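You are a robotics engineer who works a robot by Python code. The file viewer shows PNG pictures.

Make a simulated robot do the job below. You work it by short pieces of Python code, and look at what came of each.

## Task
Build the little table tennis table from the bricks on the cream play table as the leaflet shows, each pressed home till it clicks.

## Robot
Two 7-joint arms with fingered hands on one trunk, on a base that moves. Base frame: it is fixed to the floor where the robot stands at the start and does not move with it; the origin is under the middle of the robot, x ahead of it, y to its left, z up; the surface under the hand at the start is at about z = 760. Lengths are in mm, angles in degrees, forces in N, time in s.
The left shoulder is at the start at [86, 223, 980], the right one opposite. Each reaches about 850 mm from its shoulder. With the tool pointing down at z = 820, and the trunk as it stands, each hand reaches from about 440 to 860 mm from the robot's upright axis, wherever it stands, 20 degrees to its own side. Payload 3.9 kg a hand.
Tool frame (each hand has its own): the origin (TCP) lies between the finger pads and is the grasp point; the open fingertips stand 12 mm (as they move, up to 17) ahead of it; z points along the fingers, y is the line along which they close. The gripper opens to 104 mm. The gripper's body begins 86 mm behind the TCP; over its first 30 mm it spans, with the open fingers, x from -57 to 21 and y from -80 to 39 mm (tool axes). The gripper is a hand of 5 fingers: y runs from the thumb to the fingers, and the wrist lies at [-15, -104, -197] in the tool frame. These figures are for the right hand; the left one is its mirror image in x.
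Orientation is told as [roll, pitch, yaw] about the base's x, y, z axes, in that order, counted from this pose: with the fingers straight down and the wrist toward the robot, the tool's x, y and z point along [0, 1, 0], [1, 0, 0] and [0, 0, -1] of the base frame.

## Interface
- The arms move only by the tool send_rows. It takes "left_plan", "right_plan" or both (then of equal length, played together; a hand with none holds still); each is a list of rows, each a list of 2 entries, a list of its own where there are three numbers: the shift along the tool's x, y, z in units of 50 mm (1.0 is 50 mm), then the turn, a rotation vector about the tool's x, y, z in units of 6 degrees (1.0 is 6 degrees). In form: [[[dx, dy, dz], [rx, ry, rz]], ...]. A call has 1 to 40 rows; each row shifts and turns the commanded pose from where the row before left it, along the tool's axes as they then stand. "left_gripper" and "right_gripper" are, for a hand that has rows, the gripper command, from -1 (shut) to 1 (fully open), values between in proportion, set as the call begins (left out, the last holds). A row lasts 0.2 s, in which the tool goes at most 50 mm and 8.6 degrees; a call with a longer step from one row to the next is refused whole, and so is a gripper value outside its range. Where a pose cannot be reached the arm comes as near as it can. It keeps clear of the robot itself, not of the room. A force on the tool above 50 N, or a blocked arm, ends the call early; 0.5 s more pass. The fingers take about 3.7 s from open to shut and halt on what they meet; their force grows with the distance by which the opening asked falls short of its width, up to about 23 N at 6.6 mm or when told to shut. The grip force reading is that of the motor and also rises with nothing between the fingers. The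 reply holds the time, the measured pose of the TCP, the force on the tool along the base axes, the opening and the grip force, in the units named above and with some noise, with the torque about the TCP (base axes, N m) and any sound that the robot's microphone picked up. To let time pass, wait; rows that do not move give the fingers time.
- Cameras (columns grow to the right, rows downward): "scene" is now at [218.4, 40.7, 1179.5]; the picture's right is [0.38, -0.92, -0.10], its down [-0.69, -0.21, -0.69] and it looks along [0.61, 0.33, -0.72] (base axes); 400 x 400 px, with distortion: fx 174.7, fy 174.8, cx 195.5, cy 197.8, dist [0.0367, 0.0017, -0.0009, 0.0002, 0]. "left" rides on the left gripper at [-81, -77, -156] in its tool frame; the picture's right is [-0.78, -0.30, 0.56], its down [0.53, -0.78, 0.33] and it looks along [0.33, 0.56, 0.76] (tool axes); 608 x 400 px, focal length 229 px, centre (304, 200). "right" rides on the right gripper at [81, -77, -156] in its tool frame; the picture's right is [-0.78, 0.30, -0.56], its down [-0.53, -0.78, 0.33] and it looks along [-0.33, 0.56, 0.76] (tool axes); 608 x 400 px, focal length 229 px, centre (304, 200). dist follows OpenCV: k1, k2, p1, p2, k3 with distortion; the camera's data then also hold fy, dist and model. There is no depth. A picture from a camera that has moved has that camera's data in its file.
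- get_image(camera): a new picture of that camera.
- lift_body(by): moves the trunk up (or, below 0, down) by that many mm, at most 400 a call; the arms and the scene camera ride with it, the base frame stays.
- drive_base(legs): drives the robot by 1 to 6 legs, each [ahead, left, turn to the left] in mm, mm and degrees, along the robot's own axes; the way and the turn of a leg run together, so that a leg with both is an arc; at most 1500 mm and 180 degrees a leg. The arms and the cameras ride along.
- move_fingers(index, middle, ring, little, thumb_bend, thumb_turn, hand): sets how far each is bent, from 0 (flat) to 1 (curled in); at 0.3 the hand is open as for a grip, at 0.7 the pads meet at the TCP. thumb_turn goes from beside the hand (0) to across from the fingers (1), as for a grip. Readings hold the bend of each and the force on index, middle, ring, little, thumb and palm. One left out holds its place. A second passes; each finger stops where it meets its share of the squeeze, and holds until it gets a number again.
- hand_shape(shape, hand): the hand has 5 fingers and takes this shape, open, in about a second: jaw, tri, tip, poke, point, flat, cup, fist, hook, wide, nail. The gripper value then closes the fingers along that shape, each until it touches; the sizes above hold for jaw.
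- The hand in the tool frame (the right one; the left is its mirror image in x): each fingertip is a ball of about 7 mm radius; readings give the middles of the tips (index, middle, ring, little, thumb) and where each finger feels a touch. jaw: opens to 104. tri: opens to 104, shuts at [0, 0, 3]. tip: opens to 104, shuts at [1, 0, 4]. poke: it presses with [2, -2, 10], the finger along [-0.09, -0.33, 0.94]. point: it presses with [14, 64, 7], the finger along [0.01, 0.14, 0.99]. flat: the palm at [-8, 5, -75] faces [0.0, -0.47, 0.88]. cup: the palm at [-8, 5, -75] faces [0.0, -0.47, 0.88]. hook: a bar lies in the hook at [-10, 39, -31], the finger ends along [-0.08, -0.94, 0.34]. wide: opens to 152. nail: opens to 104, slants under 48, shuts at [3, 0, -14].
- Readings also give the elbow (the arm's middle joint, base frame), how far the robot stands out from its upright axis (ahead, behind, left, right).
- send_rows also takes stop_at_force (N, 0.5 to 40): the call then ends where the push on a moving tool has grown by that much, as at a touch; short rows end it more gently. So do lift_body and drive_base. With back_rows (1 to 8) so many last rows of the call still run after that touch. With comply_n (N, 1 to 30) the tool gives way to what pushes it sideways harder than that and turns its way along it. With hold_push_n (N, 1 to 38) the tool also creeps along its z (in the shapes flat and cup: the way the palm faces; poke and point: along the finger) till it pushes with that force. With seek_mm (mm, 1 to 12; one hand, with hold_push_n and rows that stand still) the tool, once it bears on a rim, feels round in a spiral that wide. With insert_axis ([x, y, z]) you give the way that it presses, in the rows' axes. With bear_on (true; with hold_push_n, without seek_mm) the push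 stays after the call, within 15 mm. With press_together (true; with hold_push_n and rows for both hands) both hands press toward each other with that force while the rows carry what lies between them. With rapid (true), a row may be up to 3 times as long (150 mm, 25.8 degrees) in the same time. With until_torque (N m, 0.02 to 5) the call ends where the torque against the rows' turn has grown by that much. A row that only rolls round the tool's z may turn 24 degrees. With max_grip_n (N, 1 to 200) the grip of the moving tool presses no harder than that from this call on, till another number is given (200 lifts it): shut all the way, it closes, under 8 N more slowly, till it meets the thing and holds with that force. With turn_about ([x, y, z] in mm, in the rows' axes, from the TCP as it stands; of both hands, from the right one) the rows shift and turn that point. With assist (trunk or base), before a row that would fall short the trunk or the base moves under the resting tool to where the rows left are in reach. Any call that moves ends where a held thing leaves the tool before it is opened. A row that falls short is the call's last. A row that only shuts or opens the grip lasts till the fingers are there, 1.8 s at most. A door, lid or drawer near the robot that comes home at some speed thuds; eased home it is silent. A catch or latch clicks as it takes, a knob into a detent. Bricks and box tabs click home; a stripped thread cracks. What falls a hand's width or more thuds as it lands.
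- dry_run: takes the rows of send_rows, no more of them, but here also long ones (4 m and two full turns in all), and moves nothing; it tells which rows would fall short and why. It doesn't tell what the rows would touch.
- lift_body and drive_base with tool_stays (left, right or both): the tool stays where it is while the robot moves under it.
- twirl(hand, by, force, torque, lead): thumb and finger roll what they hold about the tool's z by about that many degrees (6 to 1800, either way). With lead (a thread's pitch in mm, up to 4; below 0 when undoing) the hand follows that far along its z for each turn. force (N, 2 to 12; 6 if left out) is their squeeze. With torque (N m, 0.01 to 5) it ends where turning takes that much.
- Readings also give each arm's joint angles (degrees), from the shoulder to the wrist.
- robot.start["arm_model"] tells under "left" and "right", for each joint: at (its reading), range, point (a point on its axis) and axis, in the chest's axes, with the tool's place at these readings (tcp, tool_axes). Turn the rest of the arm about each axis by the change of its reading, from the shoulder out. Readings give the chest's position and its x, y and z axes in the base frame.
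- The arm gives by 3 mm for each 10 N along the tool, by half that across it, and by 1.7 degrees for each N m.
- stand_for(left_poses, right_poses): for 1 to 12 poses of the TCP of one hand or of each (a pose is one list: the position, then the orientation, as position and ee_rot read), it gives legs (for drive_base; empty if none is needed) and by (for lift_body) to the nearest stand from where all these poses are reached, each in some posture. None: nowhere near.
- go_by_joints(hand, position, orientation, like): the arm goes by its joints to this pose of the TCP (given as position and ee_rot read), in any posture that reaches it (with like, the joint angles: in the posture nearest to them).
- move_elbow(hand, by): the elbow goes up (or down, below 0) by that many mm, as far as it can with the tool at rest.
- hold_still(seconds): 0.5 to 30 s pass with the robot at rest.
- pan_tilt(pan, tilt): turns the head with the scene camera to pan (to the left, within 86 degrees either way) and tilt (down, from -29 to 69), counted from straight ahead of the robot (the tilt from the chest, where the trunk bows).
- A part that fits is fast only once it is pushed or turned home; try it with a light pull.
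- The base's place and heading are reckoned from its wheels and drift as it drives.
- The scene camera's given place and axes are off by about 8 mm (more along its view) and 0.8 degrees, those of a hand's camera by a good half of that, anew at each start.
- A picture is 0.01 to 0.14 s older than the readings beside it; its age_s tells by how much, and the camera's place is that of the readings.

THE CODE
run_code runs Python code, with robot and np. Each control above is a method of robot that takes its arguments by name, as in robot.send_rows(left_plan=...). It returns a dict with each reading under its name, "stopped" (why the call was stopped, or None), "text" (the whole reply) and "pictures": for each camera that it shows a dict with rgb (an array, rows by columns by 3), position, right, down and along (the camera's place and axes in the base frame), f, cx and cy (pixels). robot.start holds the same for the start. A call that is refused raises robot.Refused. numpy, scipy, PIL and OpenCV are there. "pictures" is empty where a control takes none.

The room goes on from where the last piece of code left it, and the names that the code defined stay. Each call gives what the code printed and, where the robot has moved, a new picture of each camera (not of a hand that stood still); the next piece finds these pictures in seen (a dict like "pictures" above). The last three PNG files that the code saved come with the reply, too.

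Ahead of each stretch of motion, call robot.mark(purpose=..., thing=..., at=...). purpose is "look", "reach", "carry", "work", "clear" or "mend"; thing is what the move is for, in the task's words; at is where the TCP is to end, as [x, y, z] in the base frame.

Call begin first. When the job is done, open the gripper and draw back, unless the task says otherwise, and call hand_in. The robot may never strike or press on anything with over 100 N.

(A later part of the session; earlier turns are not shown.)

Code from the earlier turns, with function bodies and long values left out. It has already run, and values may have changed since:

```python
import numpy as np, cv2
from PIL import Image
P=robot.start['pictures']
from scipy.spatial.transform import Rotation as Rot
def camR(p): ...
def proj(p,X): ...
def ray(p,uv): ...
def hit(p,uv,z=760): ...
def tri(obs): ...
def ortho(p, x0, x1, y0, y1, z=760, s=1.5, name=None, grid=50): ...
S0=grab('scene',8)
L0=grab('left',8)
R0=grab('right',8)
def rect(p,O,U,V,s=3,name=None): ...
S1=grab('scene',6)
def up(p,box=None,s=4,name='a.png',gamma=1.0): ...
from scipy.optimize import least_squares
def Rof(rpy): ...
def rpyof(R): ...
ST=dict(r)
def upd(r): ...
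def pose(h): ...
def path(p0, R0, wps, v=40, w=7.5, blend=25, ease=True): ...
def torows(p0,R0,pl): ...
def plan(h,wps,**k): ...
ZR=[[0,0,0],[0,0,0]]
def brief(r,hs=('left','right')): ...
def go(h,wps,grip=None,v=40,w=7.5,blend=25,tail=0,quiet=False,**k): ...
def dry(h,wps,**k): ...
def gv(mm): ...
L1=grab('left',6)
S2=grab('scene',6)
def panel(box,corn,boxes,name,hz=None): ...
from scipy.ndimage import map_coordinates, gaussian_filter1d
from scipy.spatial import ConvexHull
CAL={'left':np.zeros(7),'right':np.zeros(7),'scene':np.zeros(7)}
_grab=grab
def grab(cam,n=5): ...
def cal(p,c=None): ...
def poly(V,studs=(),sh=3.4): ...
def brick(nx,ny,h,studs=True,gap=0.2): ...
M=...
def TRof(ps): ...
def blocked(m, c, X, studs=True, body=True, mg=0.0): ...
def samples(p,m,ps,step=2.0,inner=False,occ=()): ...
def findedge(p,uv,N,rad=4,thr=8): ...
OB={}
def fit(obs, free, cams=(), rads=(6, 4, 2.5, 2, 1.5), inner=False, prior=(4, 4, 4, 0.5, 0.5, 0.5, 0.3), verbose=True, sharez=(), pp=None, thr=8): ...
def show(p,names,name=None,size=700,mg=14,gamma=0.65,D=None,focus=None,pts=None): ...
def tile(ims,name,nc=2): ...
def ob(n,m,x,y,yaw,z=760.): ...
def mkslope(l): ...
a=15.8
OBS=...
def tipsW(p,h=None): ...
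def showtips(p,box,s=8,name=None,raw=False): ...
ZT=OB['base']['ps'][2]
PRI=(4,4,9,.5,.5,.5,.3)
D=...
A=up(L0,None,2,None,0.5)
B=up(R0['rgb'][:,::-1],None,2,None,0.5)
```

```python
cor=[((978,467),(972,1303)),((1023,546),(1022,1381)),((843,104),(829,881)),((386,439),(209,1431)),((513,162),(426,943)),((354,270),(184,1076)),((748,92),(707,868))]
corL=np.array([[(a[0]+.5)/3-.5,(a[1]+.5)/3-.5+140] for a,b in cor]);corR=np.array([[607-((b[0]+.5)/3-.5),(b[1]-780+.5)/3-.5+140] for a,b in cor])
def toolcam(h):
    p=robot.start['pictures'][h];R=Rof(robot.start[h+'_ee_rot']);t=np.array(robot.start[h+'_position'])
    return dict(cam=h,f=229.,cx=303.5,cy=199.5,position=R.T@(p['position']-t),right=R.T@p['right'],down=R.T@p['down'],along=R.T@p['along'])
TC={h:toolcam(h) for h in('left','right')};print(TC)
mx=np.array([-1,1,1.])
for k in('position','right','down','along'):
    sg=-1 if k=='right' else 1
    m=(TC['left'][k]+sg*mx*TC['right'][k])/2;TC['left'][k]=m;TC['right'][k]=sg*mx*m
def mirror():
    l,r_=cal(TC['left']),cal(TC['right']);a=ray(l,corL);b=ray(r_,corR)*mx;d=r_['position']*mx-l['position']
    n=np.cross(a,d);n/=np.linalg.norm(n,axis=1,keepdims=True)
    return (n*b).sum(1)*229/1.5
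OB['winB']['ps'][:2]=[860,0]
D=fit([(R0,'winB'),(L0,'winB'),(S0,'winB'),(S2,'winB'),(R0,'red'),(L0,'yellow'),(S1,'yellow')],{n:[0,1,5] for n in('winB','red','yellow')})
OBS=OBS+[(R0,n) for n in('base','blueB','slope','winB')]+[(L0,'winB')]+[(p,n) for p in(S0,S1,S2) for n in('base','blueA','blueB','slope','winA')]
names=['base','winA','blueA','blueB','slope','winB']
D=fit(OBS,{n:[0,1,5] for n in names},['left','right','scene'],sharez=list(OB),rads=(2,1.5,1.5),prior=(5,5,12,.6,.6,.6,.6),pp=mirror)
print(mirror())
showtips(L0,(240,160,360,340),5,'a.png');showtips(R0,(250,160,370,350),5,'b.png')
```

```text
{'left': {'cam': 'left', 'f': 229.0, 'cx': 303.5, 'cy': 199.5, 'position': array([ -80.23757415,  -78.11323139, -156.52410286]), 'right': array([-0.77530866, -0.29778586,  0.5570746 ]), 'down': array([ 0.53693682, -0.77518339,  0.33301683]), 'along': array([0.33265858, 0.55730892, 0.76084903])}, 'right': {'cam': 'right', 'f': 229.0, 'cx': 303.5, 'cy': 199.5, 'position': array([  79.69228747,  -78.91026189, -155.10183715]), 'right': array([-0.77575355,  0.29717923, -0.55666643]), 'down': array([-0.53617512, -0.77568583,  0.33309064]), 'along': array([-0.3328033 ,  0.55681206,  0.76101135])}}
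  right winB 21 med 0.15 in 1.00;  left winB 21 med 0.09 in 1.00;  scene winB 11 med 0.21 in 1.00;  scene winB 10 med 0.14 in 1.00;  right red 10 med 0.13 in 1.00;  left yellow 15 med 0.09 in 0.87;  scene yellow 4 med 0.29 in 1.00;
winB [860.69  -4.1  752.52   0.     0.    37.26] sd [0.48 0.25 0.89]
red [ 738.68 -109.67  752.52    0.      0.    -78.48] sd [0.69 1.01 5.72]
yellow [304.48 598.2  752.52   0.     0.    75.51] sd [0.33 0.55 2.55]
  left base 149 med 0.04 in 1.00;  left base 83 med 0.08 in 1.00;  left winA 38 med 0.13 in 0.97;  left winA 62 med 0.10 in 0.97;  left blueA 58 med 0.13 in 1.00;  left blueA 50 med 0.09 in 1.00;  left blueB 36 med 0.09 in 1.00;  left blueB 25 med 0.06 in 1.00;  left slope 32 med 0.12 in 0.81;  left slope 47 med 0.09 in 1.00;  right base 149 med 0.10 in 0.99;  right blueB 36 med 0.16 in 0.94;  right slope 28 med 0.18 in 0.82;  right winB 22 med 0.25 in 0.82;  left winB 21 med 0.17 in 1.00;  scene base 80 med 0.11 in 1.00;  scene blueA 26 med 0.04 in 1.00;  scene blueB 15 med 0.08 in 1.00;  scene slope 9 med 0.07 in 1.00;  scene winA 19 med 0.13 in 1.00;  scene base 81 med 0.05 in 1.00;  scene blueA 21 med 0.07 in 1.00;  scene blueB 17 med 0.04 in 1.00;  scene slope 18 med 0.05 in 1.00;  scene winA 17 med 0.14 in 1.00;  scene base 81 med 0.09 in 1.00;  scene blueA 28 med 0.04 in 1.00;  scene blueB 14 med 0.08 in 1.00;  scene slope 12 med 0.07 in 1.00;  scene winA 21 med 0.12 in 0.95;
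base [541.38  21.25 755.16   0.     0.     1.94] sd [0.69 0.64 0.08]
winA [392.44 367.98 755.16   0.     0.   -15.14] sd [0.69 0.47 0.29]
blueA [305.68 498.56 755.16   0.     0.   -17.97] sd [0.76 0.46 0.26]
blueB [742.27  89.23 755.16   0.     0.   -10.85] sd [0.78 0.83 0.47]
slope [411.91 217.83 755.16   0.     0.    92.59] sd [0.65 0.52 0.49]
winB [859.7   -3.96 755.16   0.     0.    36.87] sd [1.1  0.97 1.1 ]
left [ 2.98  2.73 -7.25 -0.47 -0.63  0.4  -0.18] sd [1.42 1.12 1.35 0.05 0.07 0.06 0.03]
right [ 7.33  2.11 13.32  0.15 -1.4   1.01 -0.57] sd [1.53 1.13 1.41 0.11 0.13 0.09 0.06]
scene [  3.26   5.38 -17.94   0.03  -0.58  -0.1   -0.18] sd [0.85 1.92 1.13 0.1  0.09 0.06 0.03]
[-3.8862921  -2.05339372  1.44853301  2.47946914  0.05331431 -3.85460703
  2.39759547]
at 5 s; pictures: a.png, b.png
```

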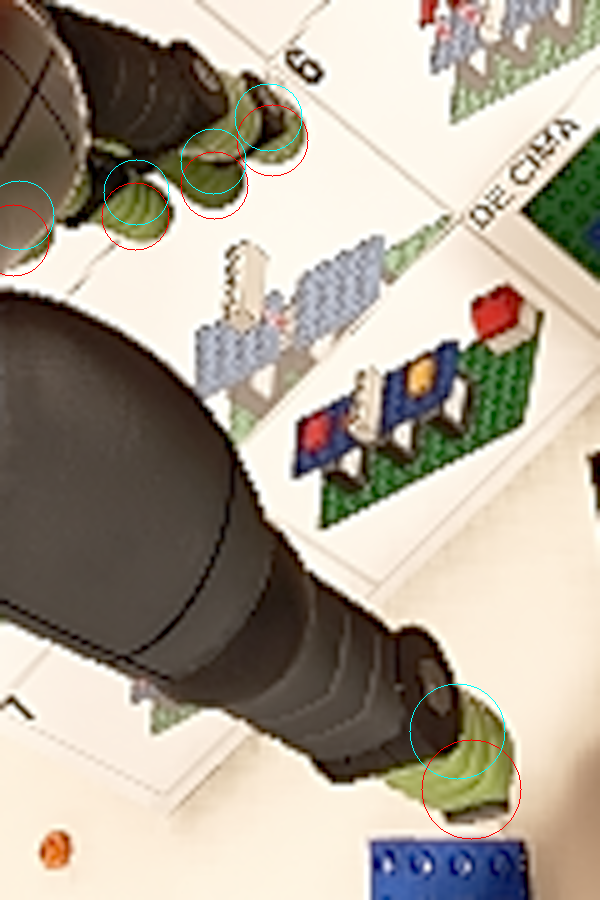

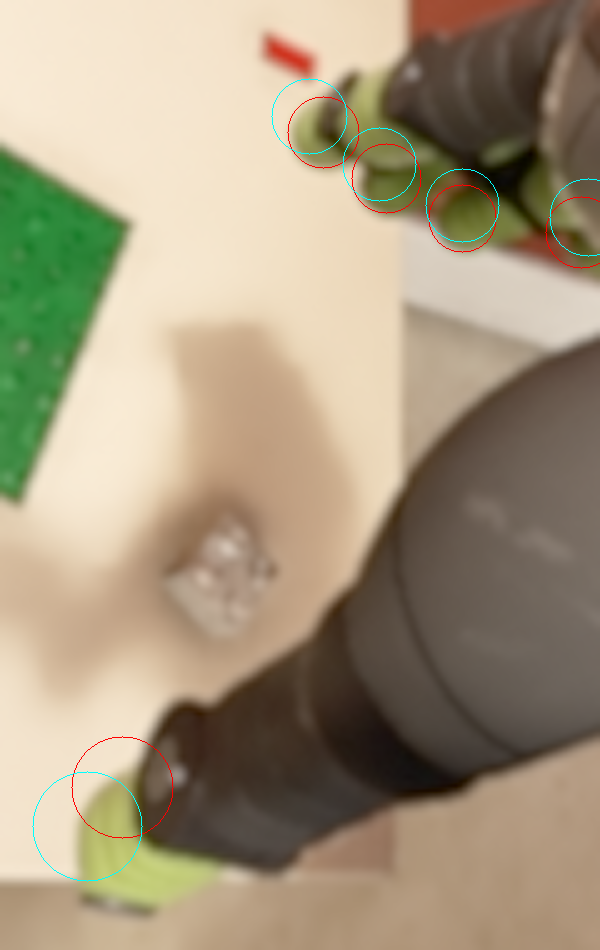

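```python
corL=np.delete(corL,3,0);corR=np.delete(corR,3,0)
CAL['right'][:]=[-6.82,0.26,12.56,0.03,0.11,0.59,-0.64]
D=fit(OBS,{n:[0,1,5] for n in names},['left','right','scene'],sharez=list(OB),rads=(3,2,1.5,1.5),prior=(5,5,12,.6,.6,.6,.6),pp=mirror)
print(mirror())
showtips(L0,(240,160,360,340),5,'a.png');showtips(R0,(250,160,370,350),5,'b.png')
t,R=pose('left');print(R.T@(L1['position']-t), R.T@(seen['left']['position']-t) if 'left' in seen else None, t)
for i in range(4):
    p=robot.get_image(camera='left')['pictures']['left'];print(p['position'],p['along'])
print(P['left']['position'],L0['position'],P['right']['position'],R0['position'])
```

```text
left base 149 med 0.04 in 1.00;  left base 83 med 0.10 in 1.00;  left winA 39 med 0.14 in 0.95;  left winA 62 med 0.09 in 0.97;  left blueA 58 med 0.14 in 1.00;  left blueA 50 med 0.09 in 1.00;  left blueB 36 med 0.09 in 1.00;  left blueB 25 med 0.10 in 1.00;  left slope 32 med 0.12 in 0.81;  left slope 47 med 0.09 in 1.00;  right base 150 med 0.06 in 1.00;  right blueB 36 med 0.06 in 1.00;  right slope 40 med 0.09 in 0.97;  right winB 21 med 0.09 in 1.00;  left winB 21 med 0.04 in 1.00;  scene base 81 med 0.11 in 1.00;  scene blueA 26 med 0.03 in 1.00;  scene blueB 15 med 0.06 in 1.00;  scene slope 9 med 0.07 in 1.00;  scene winA 19 med 0.13 in 1.00;  scene base 81 med 0.05 in 1.00;  scene blueA 21 med 0.08 in 1.00;  scene blueB 17 med 0.03 in 1.00;  scene slope 18 med 0.06 in 1.00;  scene winA 17 med 0.12 in 1.00;  scene base 81 med 0.08 in 1.00;  scene blueA 28 med 0.04 in 1.00;  scene blueB 14 med 0.08 in 1.00;  scene slope 12 med 0.06 in 1.00;  scene winA 21 med 0.11 in 0.95;
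base [542.    20.34 757.01   0.     0.     1.95] sd [0.68 0.63 0.08]
winA [393.31 367.22 757.01   0.     0.   -15.22] sd [0.69 0.47 0.29]
blueA [306.66 497.86 757.01   0.     0.   -18.05] sd [0.78 0.45 0.26]
blueB [742.59  88.17 757.01   0.     0.   -10.89] sd [0.78 0.85 0.45]
slope [412.67 217.02 757.01   0.     0.    93.02] sd [0.64 0.52 0.44]
winB [860.8   -5.21 757.01   0.     0.    37.45] sd [1.05 1.01 0.99]
left [ 1.62  1.03 -8.16 -0.47 -0.53  0.43 -0.18] sd [1.4  1.12 1.35 0.05 0.07 0.06 0.03]
right [-1.75  0.21 10.85  0.16 -0.07  0.61 -0.7 ] sd [1.61 1.18 1.34 0.13 0.14 0.07 0.05]
scene [  3.95   3.7  -19.     0.02  -0.56  -0.06  -0.19] sd [0.84 1.88 1.12 0.1  0.09 0.06 0.03]
[-0.17824818  0.4124655  -0.92381885 -0.16059701 -0.50450312  0.60260285]
[ -81.4942063   -78.61377121 -154.84843982] [ -81.4942063   -78.61377121 -154.84843982] [390.1 367.1 858.9]
[ 293.4  307.8 1013.6] [ 0.6222  0.1844 -0.7608]
[ 293.4  307.8 1013.6] [ 0.6222  0.1844 -0.7608]
[ 293.4  307.8 1013.6] [ 0.6222  0.1844 -0.7608]
[ 293.4  307.8 1013.6] [ 0.6222  0.1844 -0.7608]
[ 307.2  255.3 1177.7] [ 307.2  255.3 1177.7] [ 357.9   51.6 1174.5] [ 357.9   51.6 1174.5]
at 5 s; pictures: a.png, b.png
```

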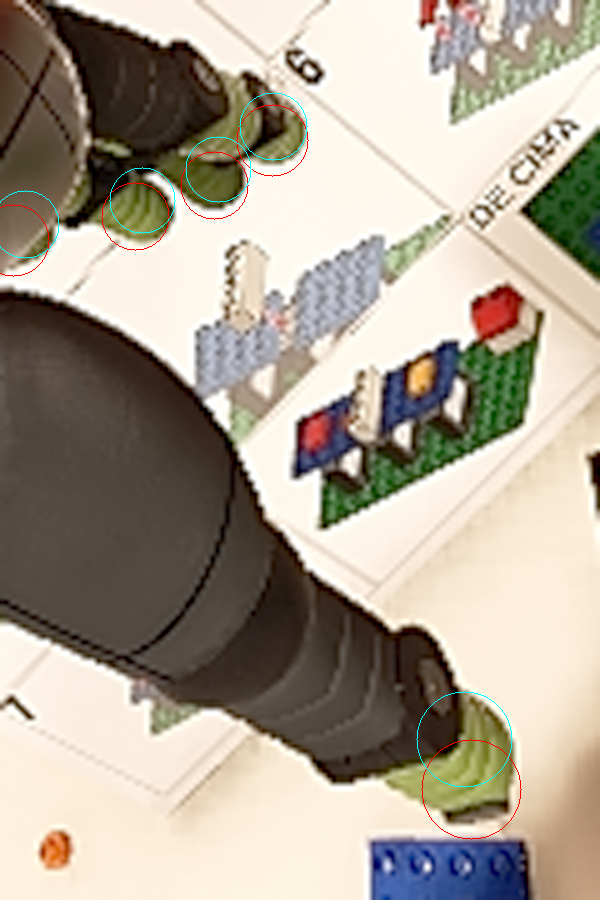

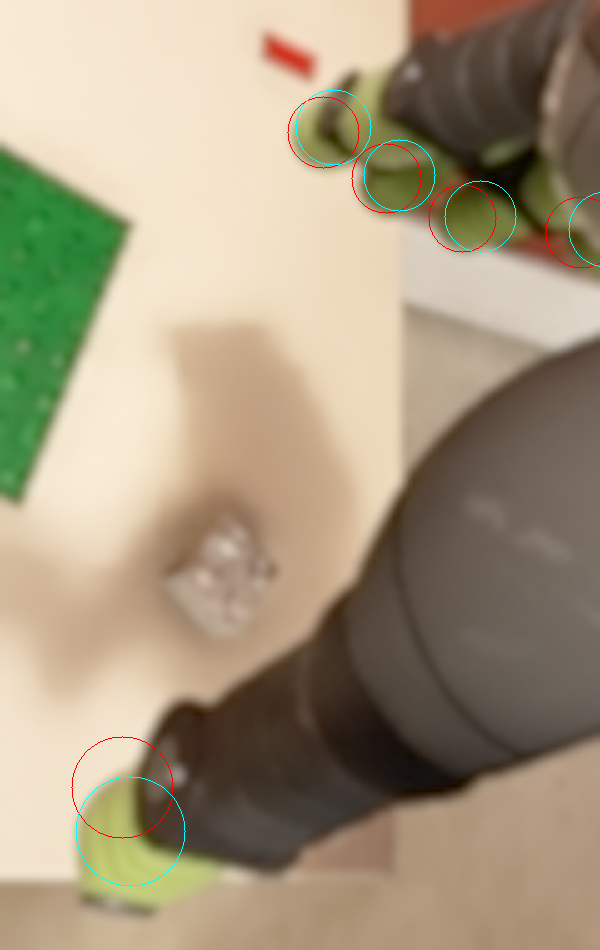

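```python
ZT=OB['base']['ps'][2]
MT={'left':np.array([-81,-77,-156.]),'right':np.array([81,-77,-156.])}
MR={}
for h in TC:
    u,_,vt=np.linalg.svd(camR(TC[h]));MR[h]=u@vt;TC[h]['position']=MT[h]
def tcp_of(p):
    h=p['cam'];u,_,vt=np.linalg.svd(camR(p));R=(u@vt).T@MR[h];return p['position']-R@MT[h],R
def pose(h):
    p=robot.get_image(camera=h)['pictures'][h];p['cam']=h;return tcp_of(p)
def tipsW(p,h=None):
    t,R=tcp_of(p);return np.array(p.get('st',robot.start)[p['cam']+'_fingertips'])@R.T+t
def where(h):
    t,R=pose(h);print(h,'cam-tcp',np.round(t,1),np.round(rpyof(R),2));return t,R
robot.mark(purpose="reach",thing="first black window brick",at=[393,367,786])
r=upd(robot.hand_shape(shape='tip',hand='left'));brief(r,['left']);where('left')
r=go('left',[((393.3,367.2,822),(0,0,-15.2))],grip=gv(82),v=20,tail=2);where('left')
L2=grab('left')
D=fit([(L2,'winA')],{'winA':[0,1,5]})
show(L2,['winA'],'a.png',D=D,pts=tipsW(L2),mg=60,size=1000);
```

```text
t 5.9 stopped: None
left [390.6, 367.0, 858.3] [0.3, 0.0, -14.8] F [0.2, -1.0, -0.3] T [0.0, 0.0, -0.03] gap 97.8 gf 0.0 ff [0.0, 0.0, 0.0, 0.1, 0.0, 0.1]
   tips [[0.5, 58.3, 2.0], [9.1, -2.8, -45.7], [26.7, -6.8, -53.0], [37.2, -8.6, -55.7], [0.0, -59.0, 2.2]] 
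   q [82.9, 105.5, -53.4, 133.7, 93.2, -61.0, 18.3] elbow [22.3, 544.2, 1019.8]
left cam-tcp [388.2 367.4 857.8] [  0.22   0.08 -14.61]
t 7.9 stopped: None
left [395.7, 368.1, 822.2] [-0.3, -0.1, -15.2] F [-0.2, -0.2, 0.5] T [-0.02, 0.03, -0.05] gap 83.7 gf 0.1 ff [0.0, 0.1, 0.0, 0.0, 0.1, 0.0]
   tips [[-0.5, 46.9, 3.4], [9.0, -3.6, -46.6], [25.2, -6.7, -54.2], [36.1, -7.7, -62.2], [-0.3, -48.0, 3.5]] 
   q [79.4, 105.7, -59.0, 133.9, 88.1, -53.6, 18.4] elbow [25.2, 542.9, 1021.8]
  >> left_mean force: [0.24, 0.25, -0.26]
  >> right_mean force: [-0.01, -0.02, -0.11]
  >> left joints allow a turn about the tool's z of: [200.0, -70.0]
left cam-tcp [394.8 366.5 821.2] [ -0.23  -0.09 -15.19]
  left winA 67 med 0.07 in 0.96;
winA [394.02 365.9  757.01   0.     0.   -15.3 ] sd [0.18 0.08 0.24]
at 8 s; pictures: scene, left, a.png
```

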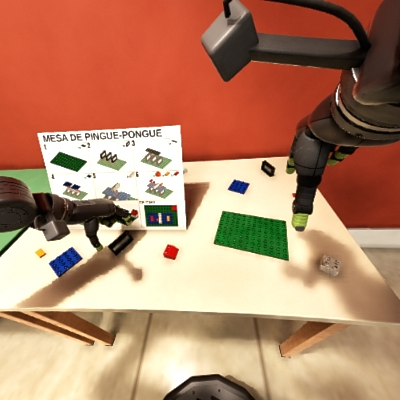

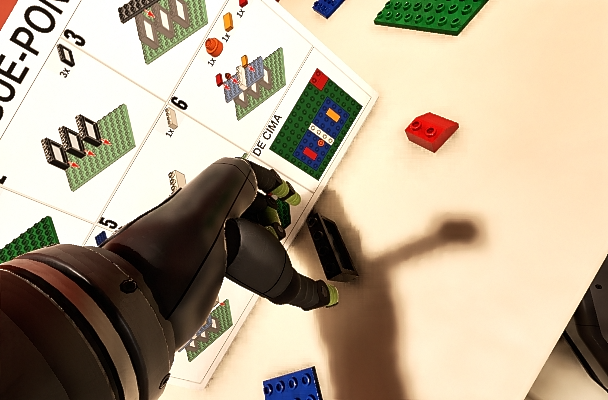

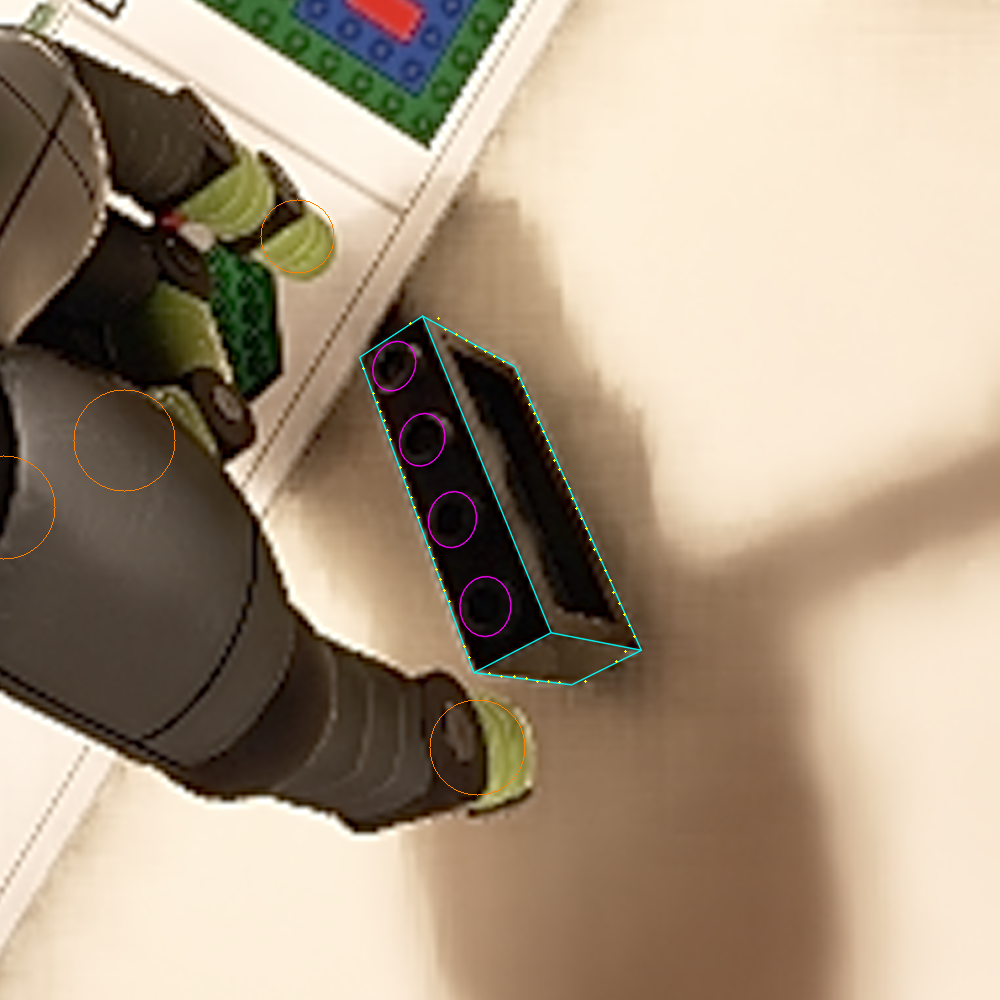

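```python
w=OB['winA']['ps']
r=go('left',[((w[0],w[1],786),(0,0,w[5]))],v=15,tail=1,stop_at_force=6);where('left')
L3=grab('left')
D=fit([(L3,'winA')],{'winA':[0,1,5]})
def intool(p,n):
    t,R=tcp_of(p);o,Ro=TRof(OB[n]['ps']);return R.T@(o-t),R.T@Ro
print(intool(L3,'winA')[0])
show(L3,['winA'],'a.png',D=D,pts=tipsW(L3),mg=50,size=900);
```

```text
t 9.8 stopped: None
left [397.6, 365.4, 785.9] [0.2, -0.1, -15.8] F [0.3, -0.1, -0.2] T [-0.02, 0.01, -0.01] gap 83.4 gf 0.0 ff [0.1, 0.0, 0.0, 0.0, 0.0, 0.1]
   tips [[0.4, 48.2, 3.9], [9.0, -3.6, -46.6], [25.2, -6.7, -54.2], [37.0, -8.0, -61.9], [0.2, -48.4, 2.9]] 
   q [75.9, 105.4, -64.1, 134.7, 80.8, -47.3, 20.5] elbow [29.5, 546.2, 1019.8]
  >> left joints allow a turn about the tool's z of: [200.0, -80.0]
left cam-tcp [394.8 366.4 787.1] [  0.3   -0.03 -15.75]
  left winA 70 med 0.22 in 0.83;
winA [394.52 367.2  757.01   0.     0.   -15.63] sd [0.18 0.09 0.27]
[ 0.5201136  -0.49208462 30.05537347]
at 10 s; pictures: scene, left, a.png
```

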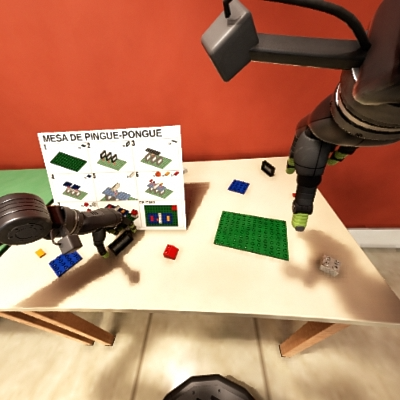

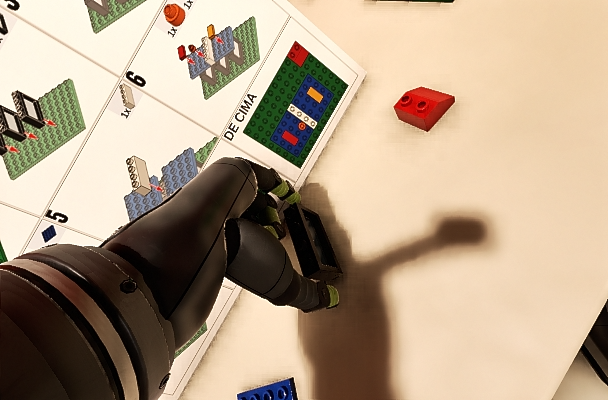

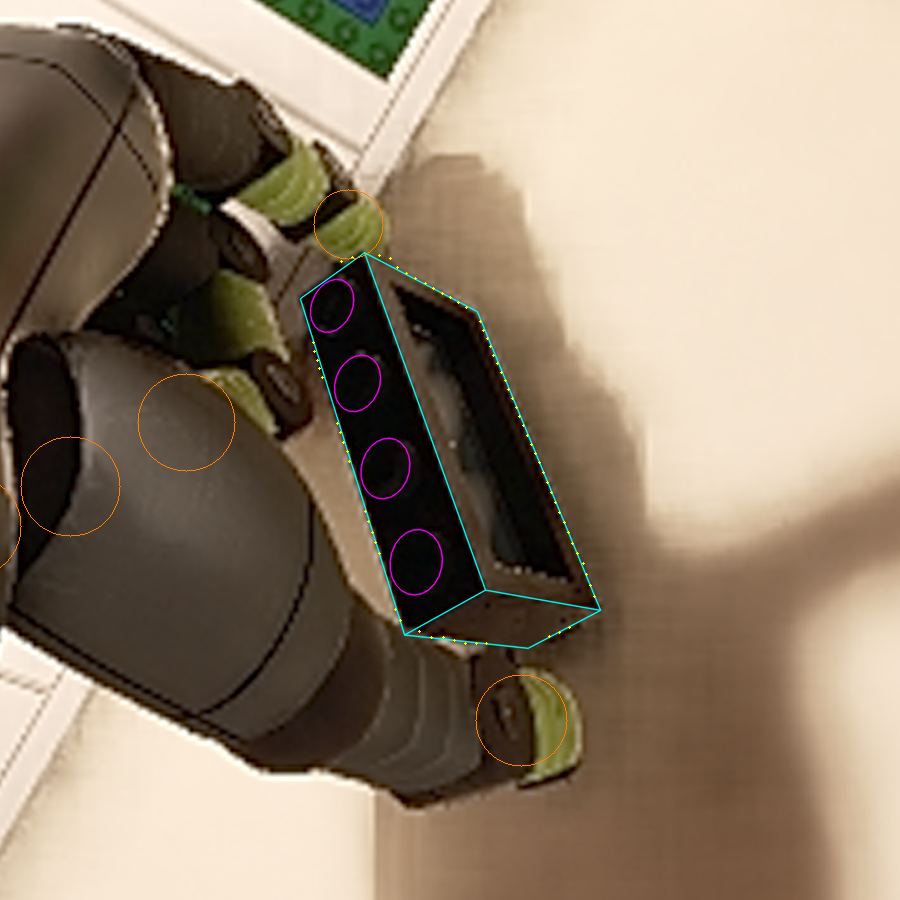

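```python
r=upd(robot.send_rows(left_plan=[ZR],left_gripper=-1));brief(r,['left']);where('left')
L4=grab('left')
OB['held']=dict(m=M['win'],ps=OB['winA']['ps'].copy())
D=fit([(L4,'held')],{'held':[0,1,2,3,4,5]},rads=(3,2,1.5,1.5))
print(intool(L4,'held')[0])
show(L4,['held'],'a.png',D=D,pts=tipsW(L4),mg=40,size=900,gamma=0.5);
```

```text
t 11.6 stopped: None
left [397.6, 365.4, 786.2] [0.2, -0.1, -15.8] F [0.4, 0.1, -0.2] T [-0.02, -0.04, 0.0] gap 55.0 gf 23.3 ff [22.8, 0.0, 0.0, 0.0, 22.8, 0.1]
   tips [[0.5, 32.6, 4.2], [9.0, -3.6, -52.4], [24.2, -7.2, -60.1], [36.0, -8.1, -66.3], [0.2, -39.2, 3.2]] 
   q [75.9, 105.4, -64.1, 134.7, 80.8, -47.4, 20.5] elbow [29.5, 546.2, 1019.8]
  >> left_mean force: [0.21, -0.16, -0.13]
  >> left_touch: [[0.2, 28.7, 4.2], -, -, -, [-0.3, -34.4, 3.3]]
  >> right_mean force: [0.15, 0.11, 0.11]
  >> left joints allow a turn about the tool's z of: [200.0, -80.0]
left cam-tcp [394.8 366.5 787.2] [  0.33  -0.05 -15.77]
  left held 67 med 0.05 in 0.96;
held [ 3.9238e+02  3.6733e+02  7.5963e+02  4.1000e-01 -7.4000e-01 -1.5260e+01] sd [0.42 0.2  0.7  0.37 1.2  0.52]
[ 2.60360853e-02 -2.57578562e+00  2.76109956e+01]
at 12 s; pictures: scene, left, a.png
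```

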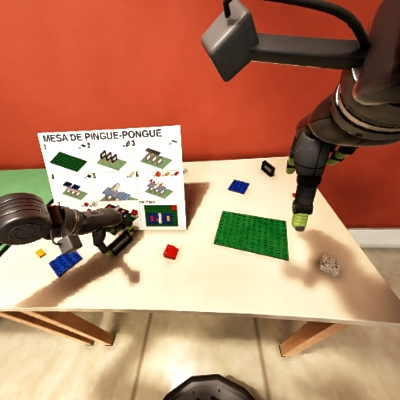

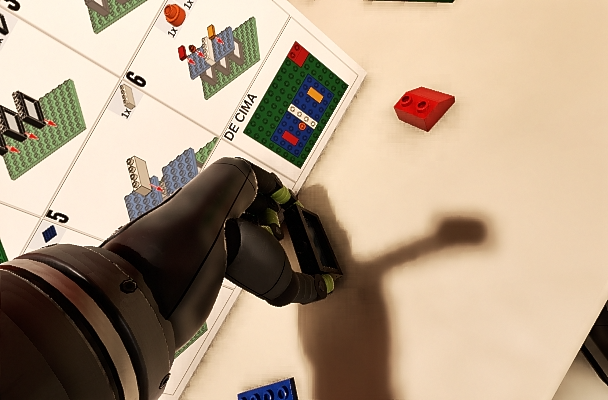

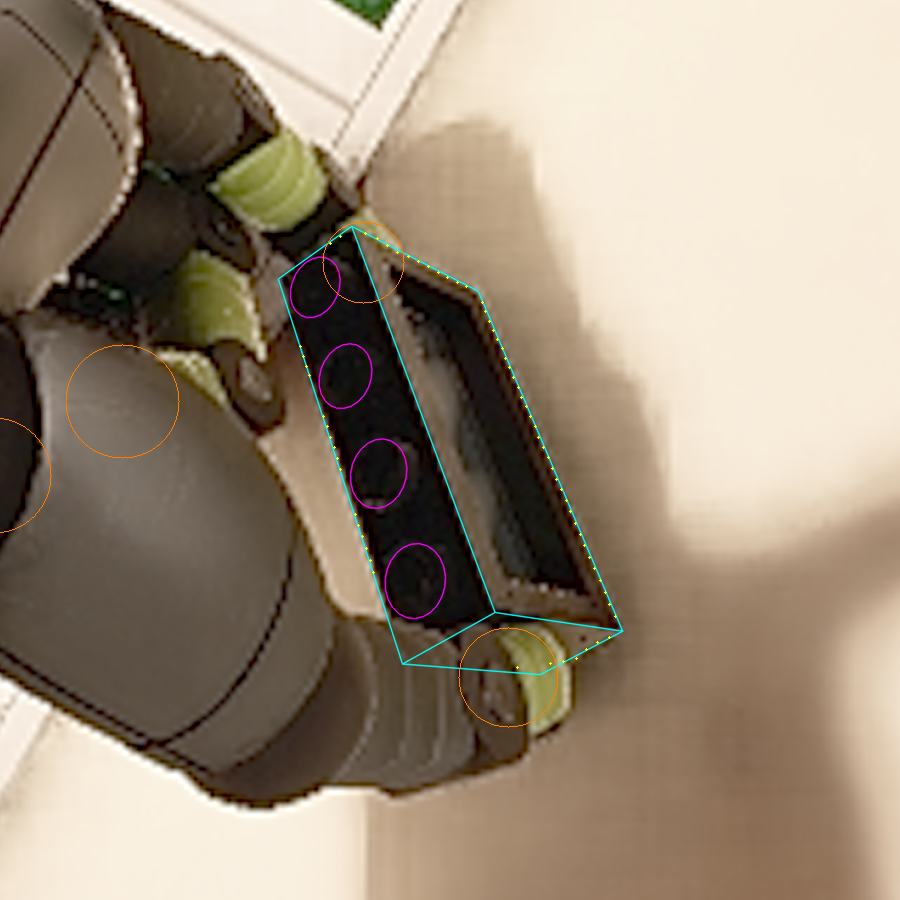

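```python
def slot(c0,c1,r0,r1,z):
    # centre of columns c0..c1, rows r0..r1, z above the baseplate's top
    t,R=TRof(OB['base']['ps']);return t+R@np.array([(r0+r1+1)*8-64,96-(c0+c1+1)*8,6.4+z])
def go2(wl,wr,gl=None,gr=None,vl=35,vr=35,tail=1,**k):
    a=plan('left',wl,v=vl);b=plan('right',wr,v=vr);n=max(len(a),len(b))
    for s in np.arange(0.95,0.2,-0.05):
        if len(a)<n:
            c=plan('left',wl,v=vl*s,w=7.5*s);a=c if len(c)<=n else a
        if len(b)<n:
            c=plan('right',wr,v=vr*s,w=7.5*s);b=c if len(c)<=n else b
    a=a+[ZR]*(n+tail-len(a));b=b+[ZR]*(n+tail-len(b))
    if gl is not None:k['left_gripper']=gl
    if gr is not None:k['right_gripper']=gr
    if k.pop('dry',False):print(robot.dry_run(left_plan=a,right_plan=b)['text']);return
    r=upd(robot.send_rows(left_plan=a,right_plan=b,**k));brief(r);return r
def toolfor(hold,pos,yaw,rp=(0,0)):
    o,Ro=hold;Rw=Rot.from_euler('xyz',[rp[0],rp[1],yaw],degrees=True).as_matrix();R=Rw@Ro.T;return np.array(pos)-R@o,R
HL=intool(L4,'held')
tg=slot(2,2,1,4,0);print(tg)
tp=tg+[2.7,0,27.6+22]
wl=[((394,366,850),None),((420,170,865),(0,0,-5)),((tp[0],tp[1],850),(0,0,1.5)),(tp,None)]
wr=[((760,-50,900),(0,-25,55))]
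go2(wl,wr,dry=True)
```

```text
[524.10636262  75.76262147 763.41315208]
right hand would fall short: row 12, 13, 14, 15 (row 12: joint 7 at its end (1 is at the shoulder); short by 18.0 mm and 3.0 degrees; another posture of the arm reaches the last pose; with assist the robot looks for a place from which the rows are in reach)
left fingertips at the last pose, as now bent (base frame): [[561.0, 77.0, 809.0], [524.0, 85.0, 865.0], [521.0, 100.0, 873.0], [520.0, 112.0, 879.0], [489.0, 75.0, 810.0]]
right fingertips at the last pose, as now bent (base frame): [[787.0, 0.0, 925.0], [802.0, -9.0, 924.0], [815.0, -20.0, 928.0], [821.0, -37.0, 944.0], [731.0, -91.0, 876.0]]
at 12 s; pictures: scene
```

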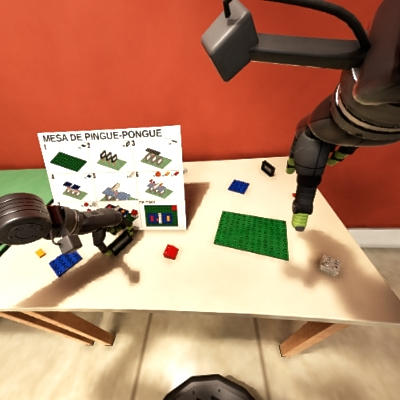

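```python
AM=robot.start['arm_model']
def rodr(a,th):
    K=np.array([[0,-a[2],a[1]],[a[2],0,-a[0]],[-a[1],a[0],0]]);return np.eye(3)+np.sin(th)*K+(1-np.cos(th))*K@K
def chest(): return np.array(ST['chest position'],float),np.array(ST['chest axes'],float).T
def fk(h,q,ch=None):
    m=AM[h];t,R=ch or chest();t=t.copy();R=R.copy();pts=[];axs=[]
    for i in range(7):
        p=np.array(m['point'][i]);a=np.array(m['axis'][i]);a=a/np.linalg.norm(a);pts.append(R@p+t);axs.append(R@a)
        Q=rodr(a,np.radians(q[i]-m['at'][i]));t=t+R@(p-Q@p);R=R@Q
    return R@np.array(m['tcp'])+t,R@np.array(m['tool_axes']).T,np.array(pts),np.array(axs)
def ik(h,p,R,q0,ch=None,it=60,elb=None):
    q=np.array(q0,float);rg=np.array(AM[h]['range'])
    for k in range(it):
        t,Rq,pts,axs=fk(h,q,ch);e=np.r_[(p-t)/200,Rot.from_matrix(R@Rq.T).as_rotvec()]
        if np.linalg.norm(e)<1e-3 and (elb is None or k>it*0.6):break
        J=np.vstack([np.cross(axs,t-pts).T/200,axs.T]);Ji=J.T@np.linalg.inv(J@J.T+0.002*np.eye(6));dq=Ji@e
        if elb is not None and k<it*0.6:
            Je=np.cross(axs,pts[3]-pts).T/200;Je[:,3:]=0;dq+=(np.eye(7)-Ji@J)@Je.T@((np.array(elb)-pts[3])/200)*0.4
        dq*=min(1,0.3/np.abs(dq).max());q=np.clip(q+np.degrees(dq),rg[:,0],rg[:,1])
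    return q,np.linalg.norm(e[:3])*200,np.degrees(np.linalg.norm(e[3:])),pts
def sim(h,wps,every=2,**k):
    p0,R0=pose(h);q=ST[h+'_joint angles'];pl=path(p0,R0,wps,**k)
    for i,(p,R) in enumerate(pl):
        q,e,a,pts=ik(h,p,R,q)
        if i%every==0 or i==len(pl)-1:print(i,np.round(p),np.round(q),'err %.0f %.0f'%(e,a),'elbow',np.round(pts[3]),'wrist',np.round(pts[5]))
np.set_printoptions(suppress=True,linewidth=170)
print(fk('left',ST['left_joint angles'])[0],fk('right',ST['right_joint angles'])[0])
sim('left',wl);sim('right',wr)
for o in[(0,-25,35),(0,-10,45),(0,0,60),(15,-25,30),(25,-25,20)]:
    print(o);dry('right',[((750,-60,900),o)])
```

```text
[395.39346272 365.61867884 788.20600086] [ 434.6601449   -29.42494055 1021.0871082 ]
0 [395. 366. 803.] [ 77. 106. -62. 135.  84. -50.  19.] err 0 0 elbow [  27.  543. 1023.] wrist [ 298.  408. 1000.]
2 [397. 344. 852.] [ 81. 101. -52. 136.  88. -62.  25.] err 0 0 elbow [  47.  548. 1013.] wrist [ 299.  384. 1049.]
4 [407. 267. 858.] [ 82.  81. -45. 142.  77. -82.  49.] err 0 0 elbow [151. 545. 968.] wrist [ 307.  300. 1055.]
6 [417. 191. 863.] [  89.   57.  -50.  142.   69. -102.   67.] err 0 0 elbow [272. 491. 938.] wrist [ 315.  217. 1061.]
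8 [462. 133. 859.] [  92.   41.  -58.  133.   59. -108.   73.] err 0 0 elbow [339. 428. 931.] wrist [ 358.  152. 1056.]
10 [519.  83. 850.] [  94.   30.  -63.  118.   52. -106.   74.] err 0 0 elbow [375. 372. 930.] wrist [ 414.   96. 1047.]
12 [527.  76. 813.] [  90.   30.  -67.  117.   47. -103.   74.] err 0 0 elbow [372. 370. 911.] wrist [ 422.   88. 1010.]
0 [ 448.  -31. 1014.] [ 124.   21.  -64.  113. -100.  112.  -97.] err 0 0 elbow [ 379. -326. 1087.] wrist [ 341.  -51. 1209.]
2 [510. -34. 991.] [ 117.   27.  -65.  111. -110.   98. -113.] err 0 0 elbow [ 379. -356. 1047.] wrist [ 395.  -83. 1176.]
4 [580. -39. 966.] [ 109.   31.  -65.  104. -114.   81. -133.] err 0 0 elbow [ 375. -377. 1005.] wrist [ 462. -119. 1138.]
6 [649. -43. 940.] [ 102.   31.  -63.   91. -111.   64. -156.] err 0 0 elbow [ 376. -378.  972.] wrist [ 536. -154. 1099.]
8 [718. -47. 915.] [ 102.   28.  -69.   70.  -90.   49. -172.] err 12 17 elbow [ 385. -358.  972.] wrist [ 619. -187. 1060.]
10 [760. -50. 900.] [  97.   15.  -48.   46.  -90.   58. -172.] err 31 46 elbow [ 405. -295.  946.] wrist [ 679. -207. 1041.]
(0, -25, 35)
every row is in reach
right fingertips at the last pose, as now bent (base frame): [[792.0, -23.0, 924.0], [802.0, -36.0, 924.0], [811.0, -51.0, 927.0], [811.0, -69.0, 944.0], [708.0, -89.0, 875.0]]
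(0, -10, 45)
right hand would fall short: row 9, 10, 11 (row 9: joint 7 at its end (1 is at the shoulder); short by 8.0 mm and 1.0 degrees; another posture of the arm reaches the last pose; with assist the robot looks for a place from which the rows are in reach)
right fingertips at the last pose, as now bent (base frame): [[787.0, -13.0, 910.0], [800.0, -24.0, 909.0], [812.0, -37.0, 913.0], [819.0, -51.0, 931.0], [710.0, -99.0, 890.0]]
(0, 0, 60)
right hand would fall short: row 8, 9, 10, 11 (row 8: joint 7 at its end (1 is at the shoulder); short by 22.0 mm and 4.0 degrees; the last pose is in reach with the trunk moved by -50.0 mm; with assist the robot looks for a place from which the rows are in reach)
right fingertips at the last pose, as now bent (base frame): [[775.0, -5.0, 899.0], [790.0, -13.0, 898.0], [805.0, -21.0, 902.0], [817.0, -30.0, 921.0], [722.0, -110.0, 900.0]]
(15, -25, 30)
every row is in reach
right fingertips at the last pose, as now bent (base frame): [[794.0, -26.0, 926.0], [805.0, -39.0, 921.0], [814.0, -54.0, 921.0], [816.0, -75.0, 933.0], [705.0, -85.0, 875.0]]
(25, -25, 20)
every row is in reach
right fingertips at the last pose, as now bent (base frame): [[798.0, -34.0, 927.0], [807.0, -47.0, 920.0], [815.0, -62.0, 917.0], [816.0, -85.0, 926.0], [702.0, -76.0, 876.0]]
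at 12 s; pictures: scene
```

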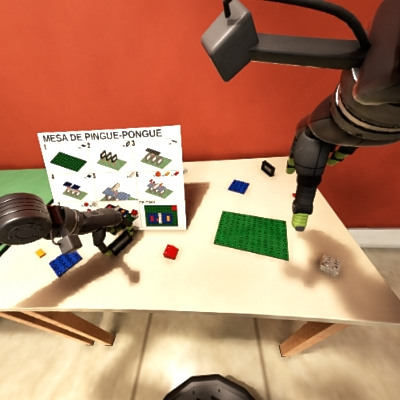

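```python
q0=np.array(ST['right_joint angles'])
for pos,o in[((770,-60,920),(0,-25,50))]:
    q1,e,a,pts=ik('right',np.array(pos),Rof(o),[100,30,-60,60,70,-50,0],elb=(380,-380,980))
    print(np.round(q1),e,a,np.round(pts[3]))
    for u in np.linspace(0,1,9):
        t,R,pts,_=fk('right',q0+(q1-q0)*u);print(np.round(t),'cam',np.round(t+R@MT['right']),'wr',np.round(pts[5]),'el',np.round(pts[3]))
def vcam(h,pos,o):
    R=Rof(o) if np.ndim(o)==1 else o;A=MR[h]@R.T;return cal(dict(cam=h,f=229.,cx=303.5,cy=199.5,position=np.array(pos)+R@MT[h],right=A[0],down=A[1],along=A[2]))
def uvw(u,v,z=759):c,s=np.cos(np.radians(16)),np.sin(np.radians(16));return np.array([u*c-v*s,u*s+v*c,z])
print(np.round(proj(vcam('right',(770,-60,920),(0,-25,50)),np.array([uvw(u,v) for u in(650,900) for v in(100,350,600)]+[OB['winB']['ps'][:3]]))))
```

```text
[107.  22. -75.  51. 108. -46. -30.] 0.0013189433014373596 0.00046131044493163975 [ 397. -329.  992.]
[ 435.  -29. 1021.] cam [ 358.   52. 1177.] wr [ 330.  -44. 1218.] el [ 378. -318. 1097.]
[ 373.   44. 1014.] cam [ 386.   60. 1205.] wr [ 381.  -47. 1218.] el [ 383. -319. 1084.]
[ 334.  104. 1088.] cam [ 449.   49. 1232.] wr [ 431.  -56. 1211.] el [ 386. -320. 1071.]
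[ 379.  130. 1204.] cam [ 534.   20. 1227.] wr [ 481.  -69. 1198.] el [ 390. -322. 1058.]
[ 511.  109. 1284.] cam [ 611.  -18. 1180.] wr [ 528.  -87. 1179.] el [ 392. -323. 1045.]
[ 674.   51. 1269.] cam [ 650.  -51. 1109.] wr [ 571. -111. 1154.] el [ 394. -324. 1032.]
[ 791.  -14. 1162.] cam [ 649.  -74. 1048.] wr [ 610. -139. 1124.] el [ 396. -326. 1018.]
[ 819.  -54. 1021.] cam [ 631.  -89. 1021.] wr [ 642. -171. 1091.] el [ 397. -327. 1005.]
[770. -60. 920.] cam [ 621. -112. 1029.] wr [ 667. -206. 1055.] el [ 397. -329.  992.]
[[ -24.   86.]
 [ -92.  -38.]
 [-142. -129.]
 [ 182.  118.]
 [ 124.   43.]
 [  75.  -20.]
 [ 257.  267.]]
at 12 s; pictures: none, as the robot has not moved
```

```python
PT=np.array([uvw(u,v) for u in(700,900) for v in(100,350,600)]+[OB['winB']['ps'][:3]])
for pos,o in[((780,-60,900),(15,-25,28)),((780,-60,900),(25,-25,22)),((780,-60,900),(30,-20,25)),((780,-40,920),(25,-25,28))]:
    print(o,np.round(proj(vcam('right',pos,o),PT)).tolist());print(robot.dry_run(right_plan=plan('right',[(pos,o)]))['text'][:150])
```

```text
(15, -25, 28) [[-62.0, 164.0], [-232.0, 50.0], [-383.0, -52.0], [124.0, 133.0], [16.0, 66.0], [-85.0, 4.0], [264.0, 261.0]]
right hand would fall short: row 11 (row 11: joint 7 at its end (1 is at the shoulder); short by 15.0 mm and 2.0 degrees; another posture of the arm r
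(25, -25, 22) [[-35.0, 219.0], [-182.0, 141.0], [-304.0, 78.0], [128.0, 165.0], [25.0, 119.0], [-66.0, 79.0], [276.0, 268.0]]
right hand would fall short: row 11 (row 11: joint 7 at its end (1 is at the shoulder); short by 11.0 mm and 1.0 degrees; another posture of the arm r
(30, -20, 25) [[32.0, 219.0], [-67.0, 159.0], [-141.0, 115.0], [160.0, 165.0], [77.0, 129.0], [9.0, 99.0], [293.0, 262.0]]
right hand would fall short: row 10, 11 (row 10: joint 7 at its end (1 is at the shoulder); short by 18.0 mm and 2.0 degrees; another posture of the a
(25, -25, 28) [[20.0, 223.0], [-84.0, 150.0], [-162.0, 94.0], [159.0, 175.0], [75.0, 130.0], [6.0, 93.0], [290.0, 287.0]]
right hand would fall short: row 10, 11 (row 10: joint 7 at its end (1 is at the shoulder); short by 16.0 mm and 2.0 degrees; another posture of the a
at 12 s; pictures: scene
```

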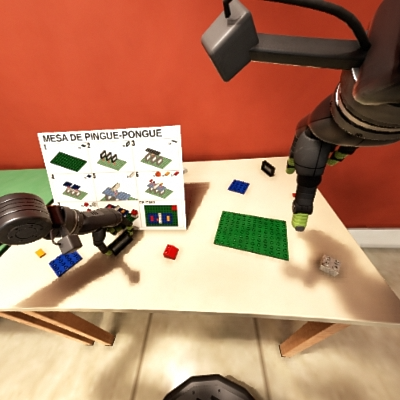

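```python
G=np.array([uvw(u,v) for u in range(620,921,50) for v in range(100,601,50)])
best=[]
for x in(720,760):
  for y in(-60,-120):
    for ro in(15,30,45):
      for pi in(-30,-15,0):
        for ya in(5,15,25,35):
            o=(ro,pi,ya);pos=np.array([x,y,900.])
            q,e,a,pts=ik('right',pos,Rof(o),[100,30,-60,70,-100,55,-150],it=30)
            if e>1 or a>0.5 or q[6]<-167:continue
            c=vcam('right',pos,o);uv=proj(c,G);vis=((uv[:,0]>5)&(uv[:,1]>5)&(uv[:,1]<395)&(uv[:,0]<300)).mean()
            best.append((round(vis,2),x,y,o,np.round(q)))
best.sort(key=lambda b:-b[0])
for b in best[:14]:print(b)
```

```text
(np.float64(0.84), 720, -60, (45, 0, 15), array([  96.,   24.,  -57.,   57.,  -84.,   61., -156.]))
(np.float64(0.82), 720, -120, (45, 0, 15), array([  95.,   29.,  -55.,   55.,  -80.,   65., -163.]))
(np.float64(0.78), 720, -60, (45, -15, 15), array([  88.,   29.,  -54.,   69.,  -86.,   48., -162.]))
(np.float64(0.6), 720, -60, (45, 0, 5), array([  94.,   28.,  -59.,   68.,  -95.,   56., -137.]))
(np.float64(0.52), 720, -120, (45, 0, 5), array([  93.,   34.,  -57.,   67.,  -90.,   58., -145.]))
(np.float64(0.49), 760, -60, (45, 0, 5), array([  97.,   21.,  -58.,   52.,  -92.,   56., -148.]))
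(np.float64(0.48), 720, -60, (45, -15, 5), array([  89.,   33.,  -58.,   79., -103.,   41., -138.]))
(np.float64(0.43), 720, -120, (45, -15, 5), array([  87.,   39.,  -55.,   78.,  -94.,   43., -148.]))
(np.float64(0.42), 760, -120, (45, 0, 5), array([  97.,   26.,  -56.,   50.,  -87.,   59., -155.]))
(np.float64(0.4), 720, -60, (30, 0, 15), array([ 101.,   23.,  -63.,   59.,  -94.,   65., -153.]))
(np.float64(0.38), 720, -60, (45, -30, 5), array([  82.,   36.,  -57.,   85., -112.,   27., -140.]))
(np.float64(0.35), 720, -60, (30, -15, 15), array([  95.,   30.,  -61.,   74., -102.,   50., -150.]))
(np.float64(0.35), 760, -60, (45, -15, 5), array([  91.,   27.,  -57.,   65.,  -97.,   42., -149.]))
(np.float64(0.32), 720, -120, (30, 0, 15), array([ 101.,   29.,  -61.,   59.,  -91.,   67., -159.]))
at 12 s; pictures: none, as the robot has not moved
```

```python
wr=[((730,-70,900),(45,0,15))]
robot.mark(purpose="carry",thing="first black window brick",at=np.round(tg+[2.7,0,27.6]).tolist())
r=go2(wl,wr,tail=2)
where('left');where('right')
L5=grab('left');R1=grab('right');S3=grab('scene')
up(R1,None,2,'a.png',0.7);ortho(R1,450,1000,-100,850,759,1.3,'b.png');up(L5,None,2,'c.png',0.7);
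```

```text
t 15.8 stopped: None
left [525.6, 76.6, 813.3] [-0.4, 0.1, 1.4] F [0.4, 0.3, 0.6] T [-0.01, -0.03, 0.0] gap 54.3 gf 23.1 ff [22.5, 0.0, 0.0, 0.1, 22.4, 0.0]
   tips [[0.5, 32.6, 4.2], [8.6, -3.3, -58.4], [25.5, -4.3, -66.5], [36.1, -4.8, -70.6], [0.2, -39.2, 3.2]] 
   q [97.0, 31.9, -74.2, 117.8, 51.4, -98.0, 79.1] elbow [372.7, 380.2, 941.0]
right [731.0, -68.2, 903.9] [44.9, -0.1, 15.0] F [-0.6, -0.4, -0.7] T [-0.04, -0.02, 0.02] gap 103.5 gf 0.0 ff [0.1, 0.0, 0.1, 0.0, 0.0, 0.1]
   tips [[5.8, 57.6, 3.2], [-11.3, 58.7, 4.5], [-28.5, 58.3, 0.1], [-42.7, 56.8, -18.8], [0.6, -59.8, 2.1]] 
   q [96.6, 23.0, -55.0, 53.2, -84.6, 63.0, -158.8] elbow [394.2, -333.6, 943.4]
  >> left_mean force: [-0.04, 0.13, -0.2]
  >> left_touch: [[0.1, 28.9, 2.8], -, -, -, [0.4, -33.9, 2.8]]
  >> right_mean force: [-0.16, 0.24, -0.05]
  >> left joints allow a turn about the tool's z of: [230.0, -130.0]
  >> right joints allow a turn about the tool's z of: [70.0, 0.0]
left cam-tcp [524.   74.7 812.4] [-0.34  0.25  1.57]
right cam-tcp [728.5 -68.2 903.6] [44.83 -0.   14.93]
at 16 s; pictures: scene, right, left, a.png, b.png, c.png
```

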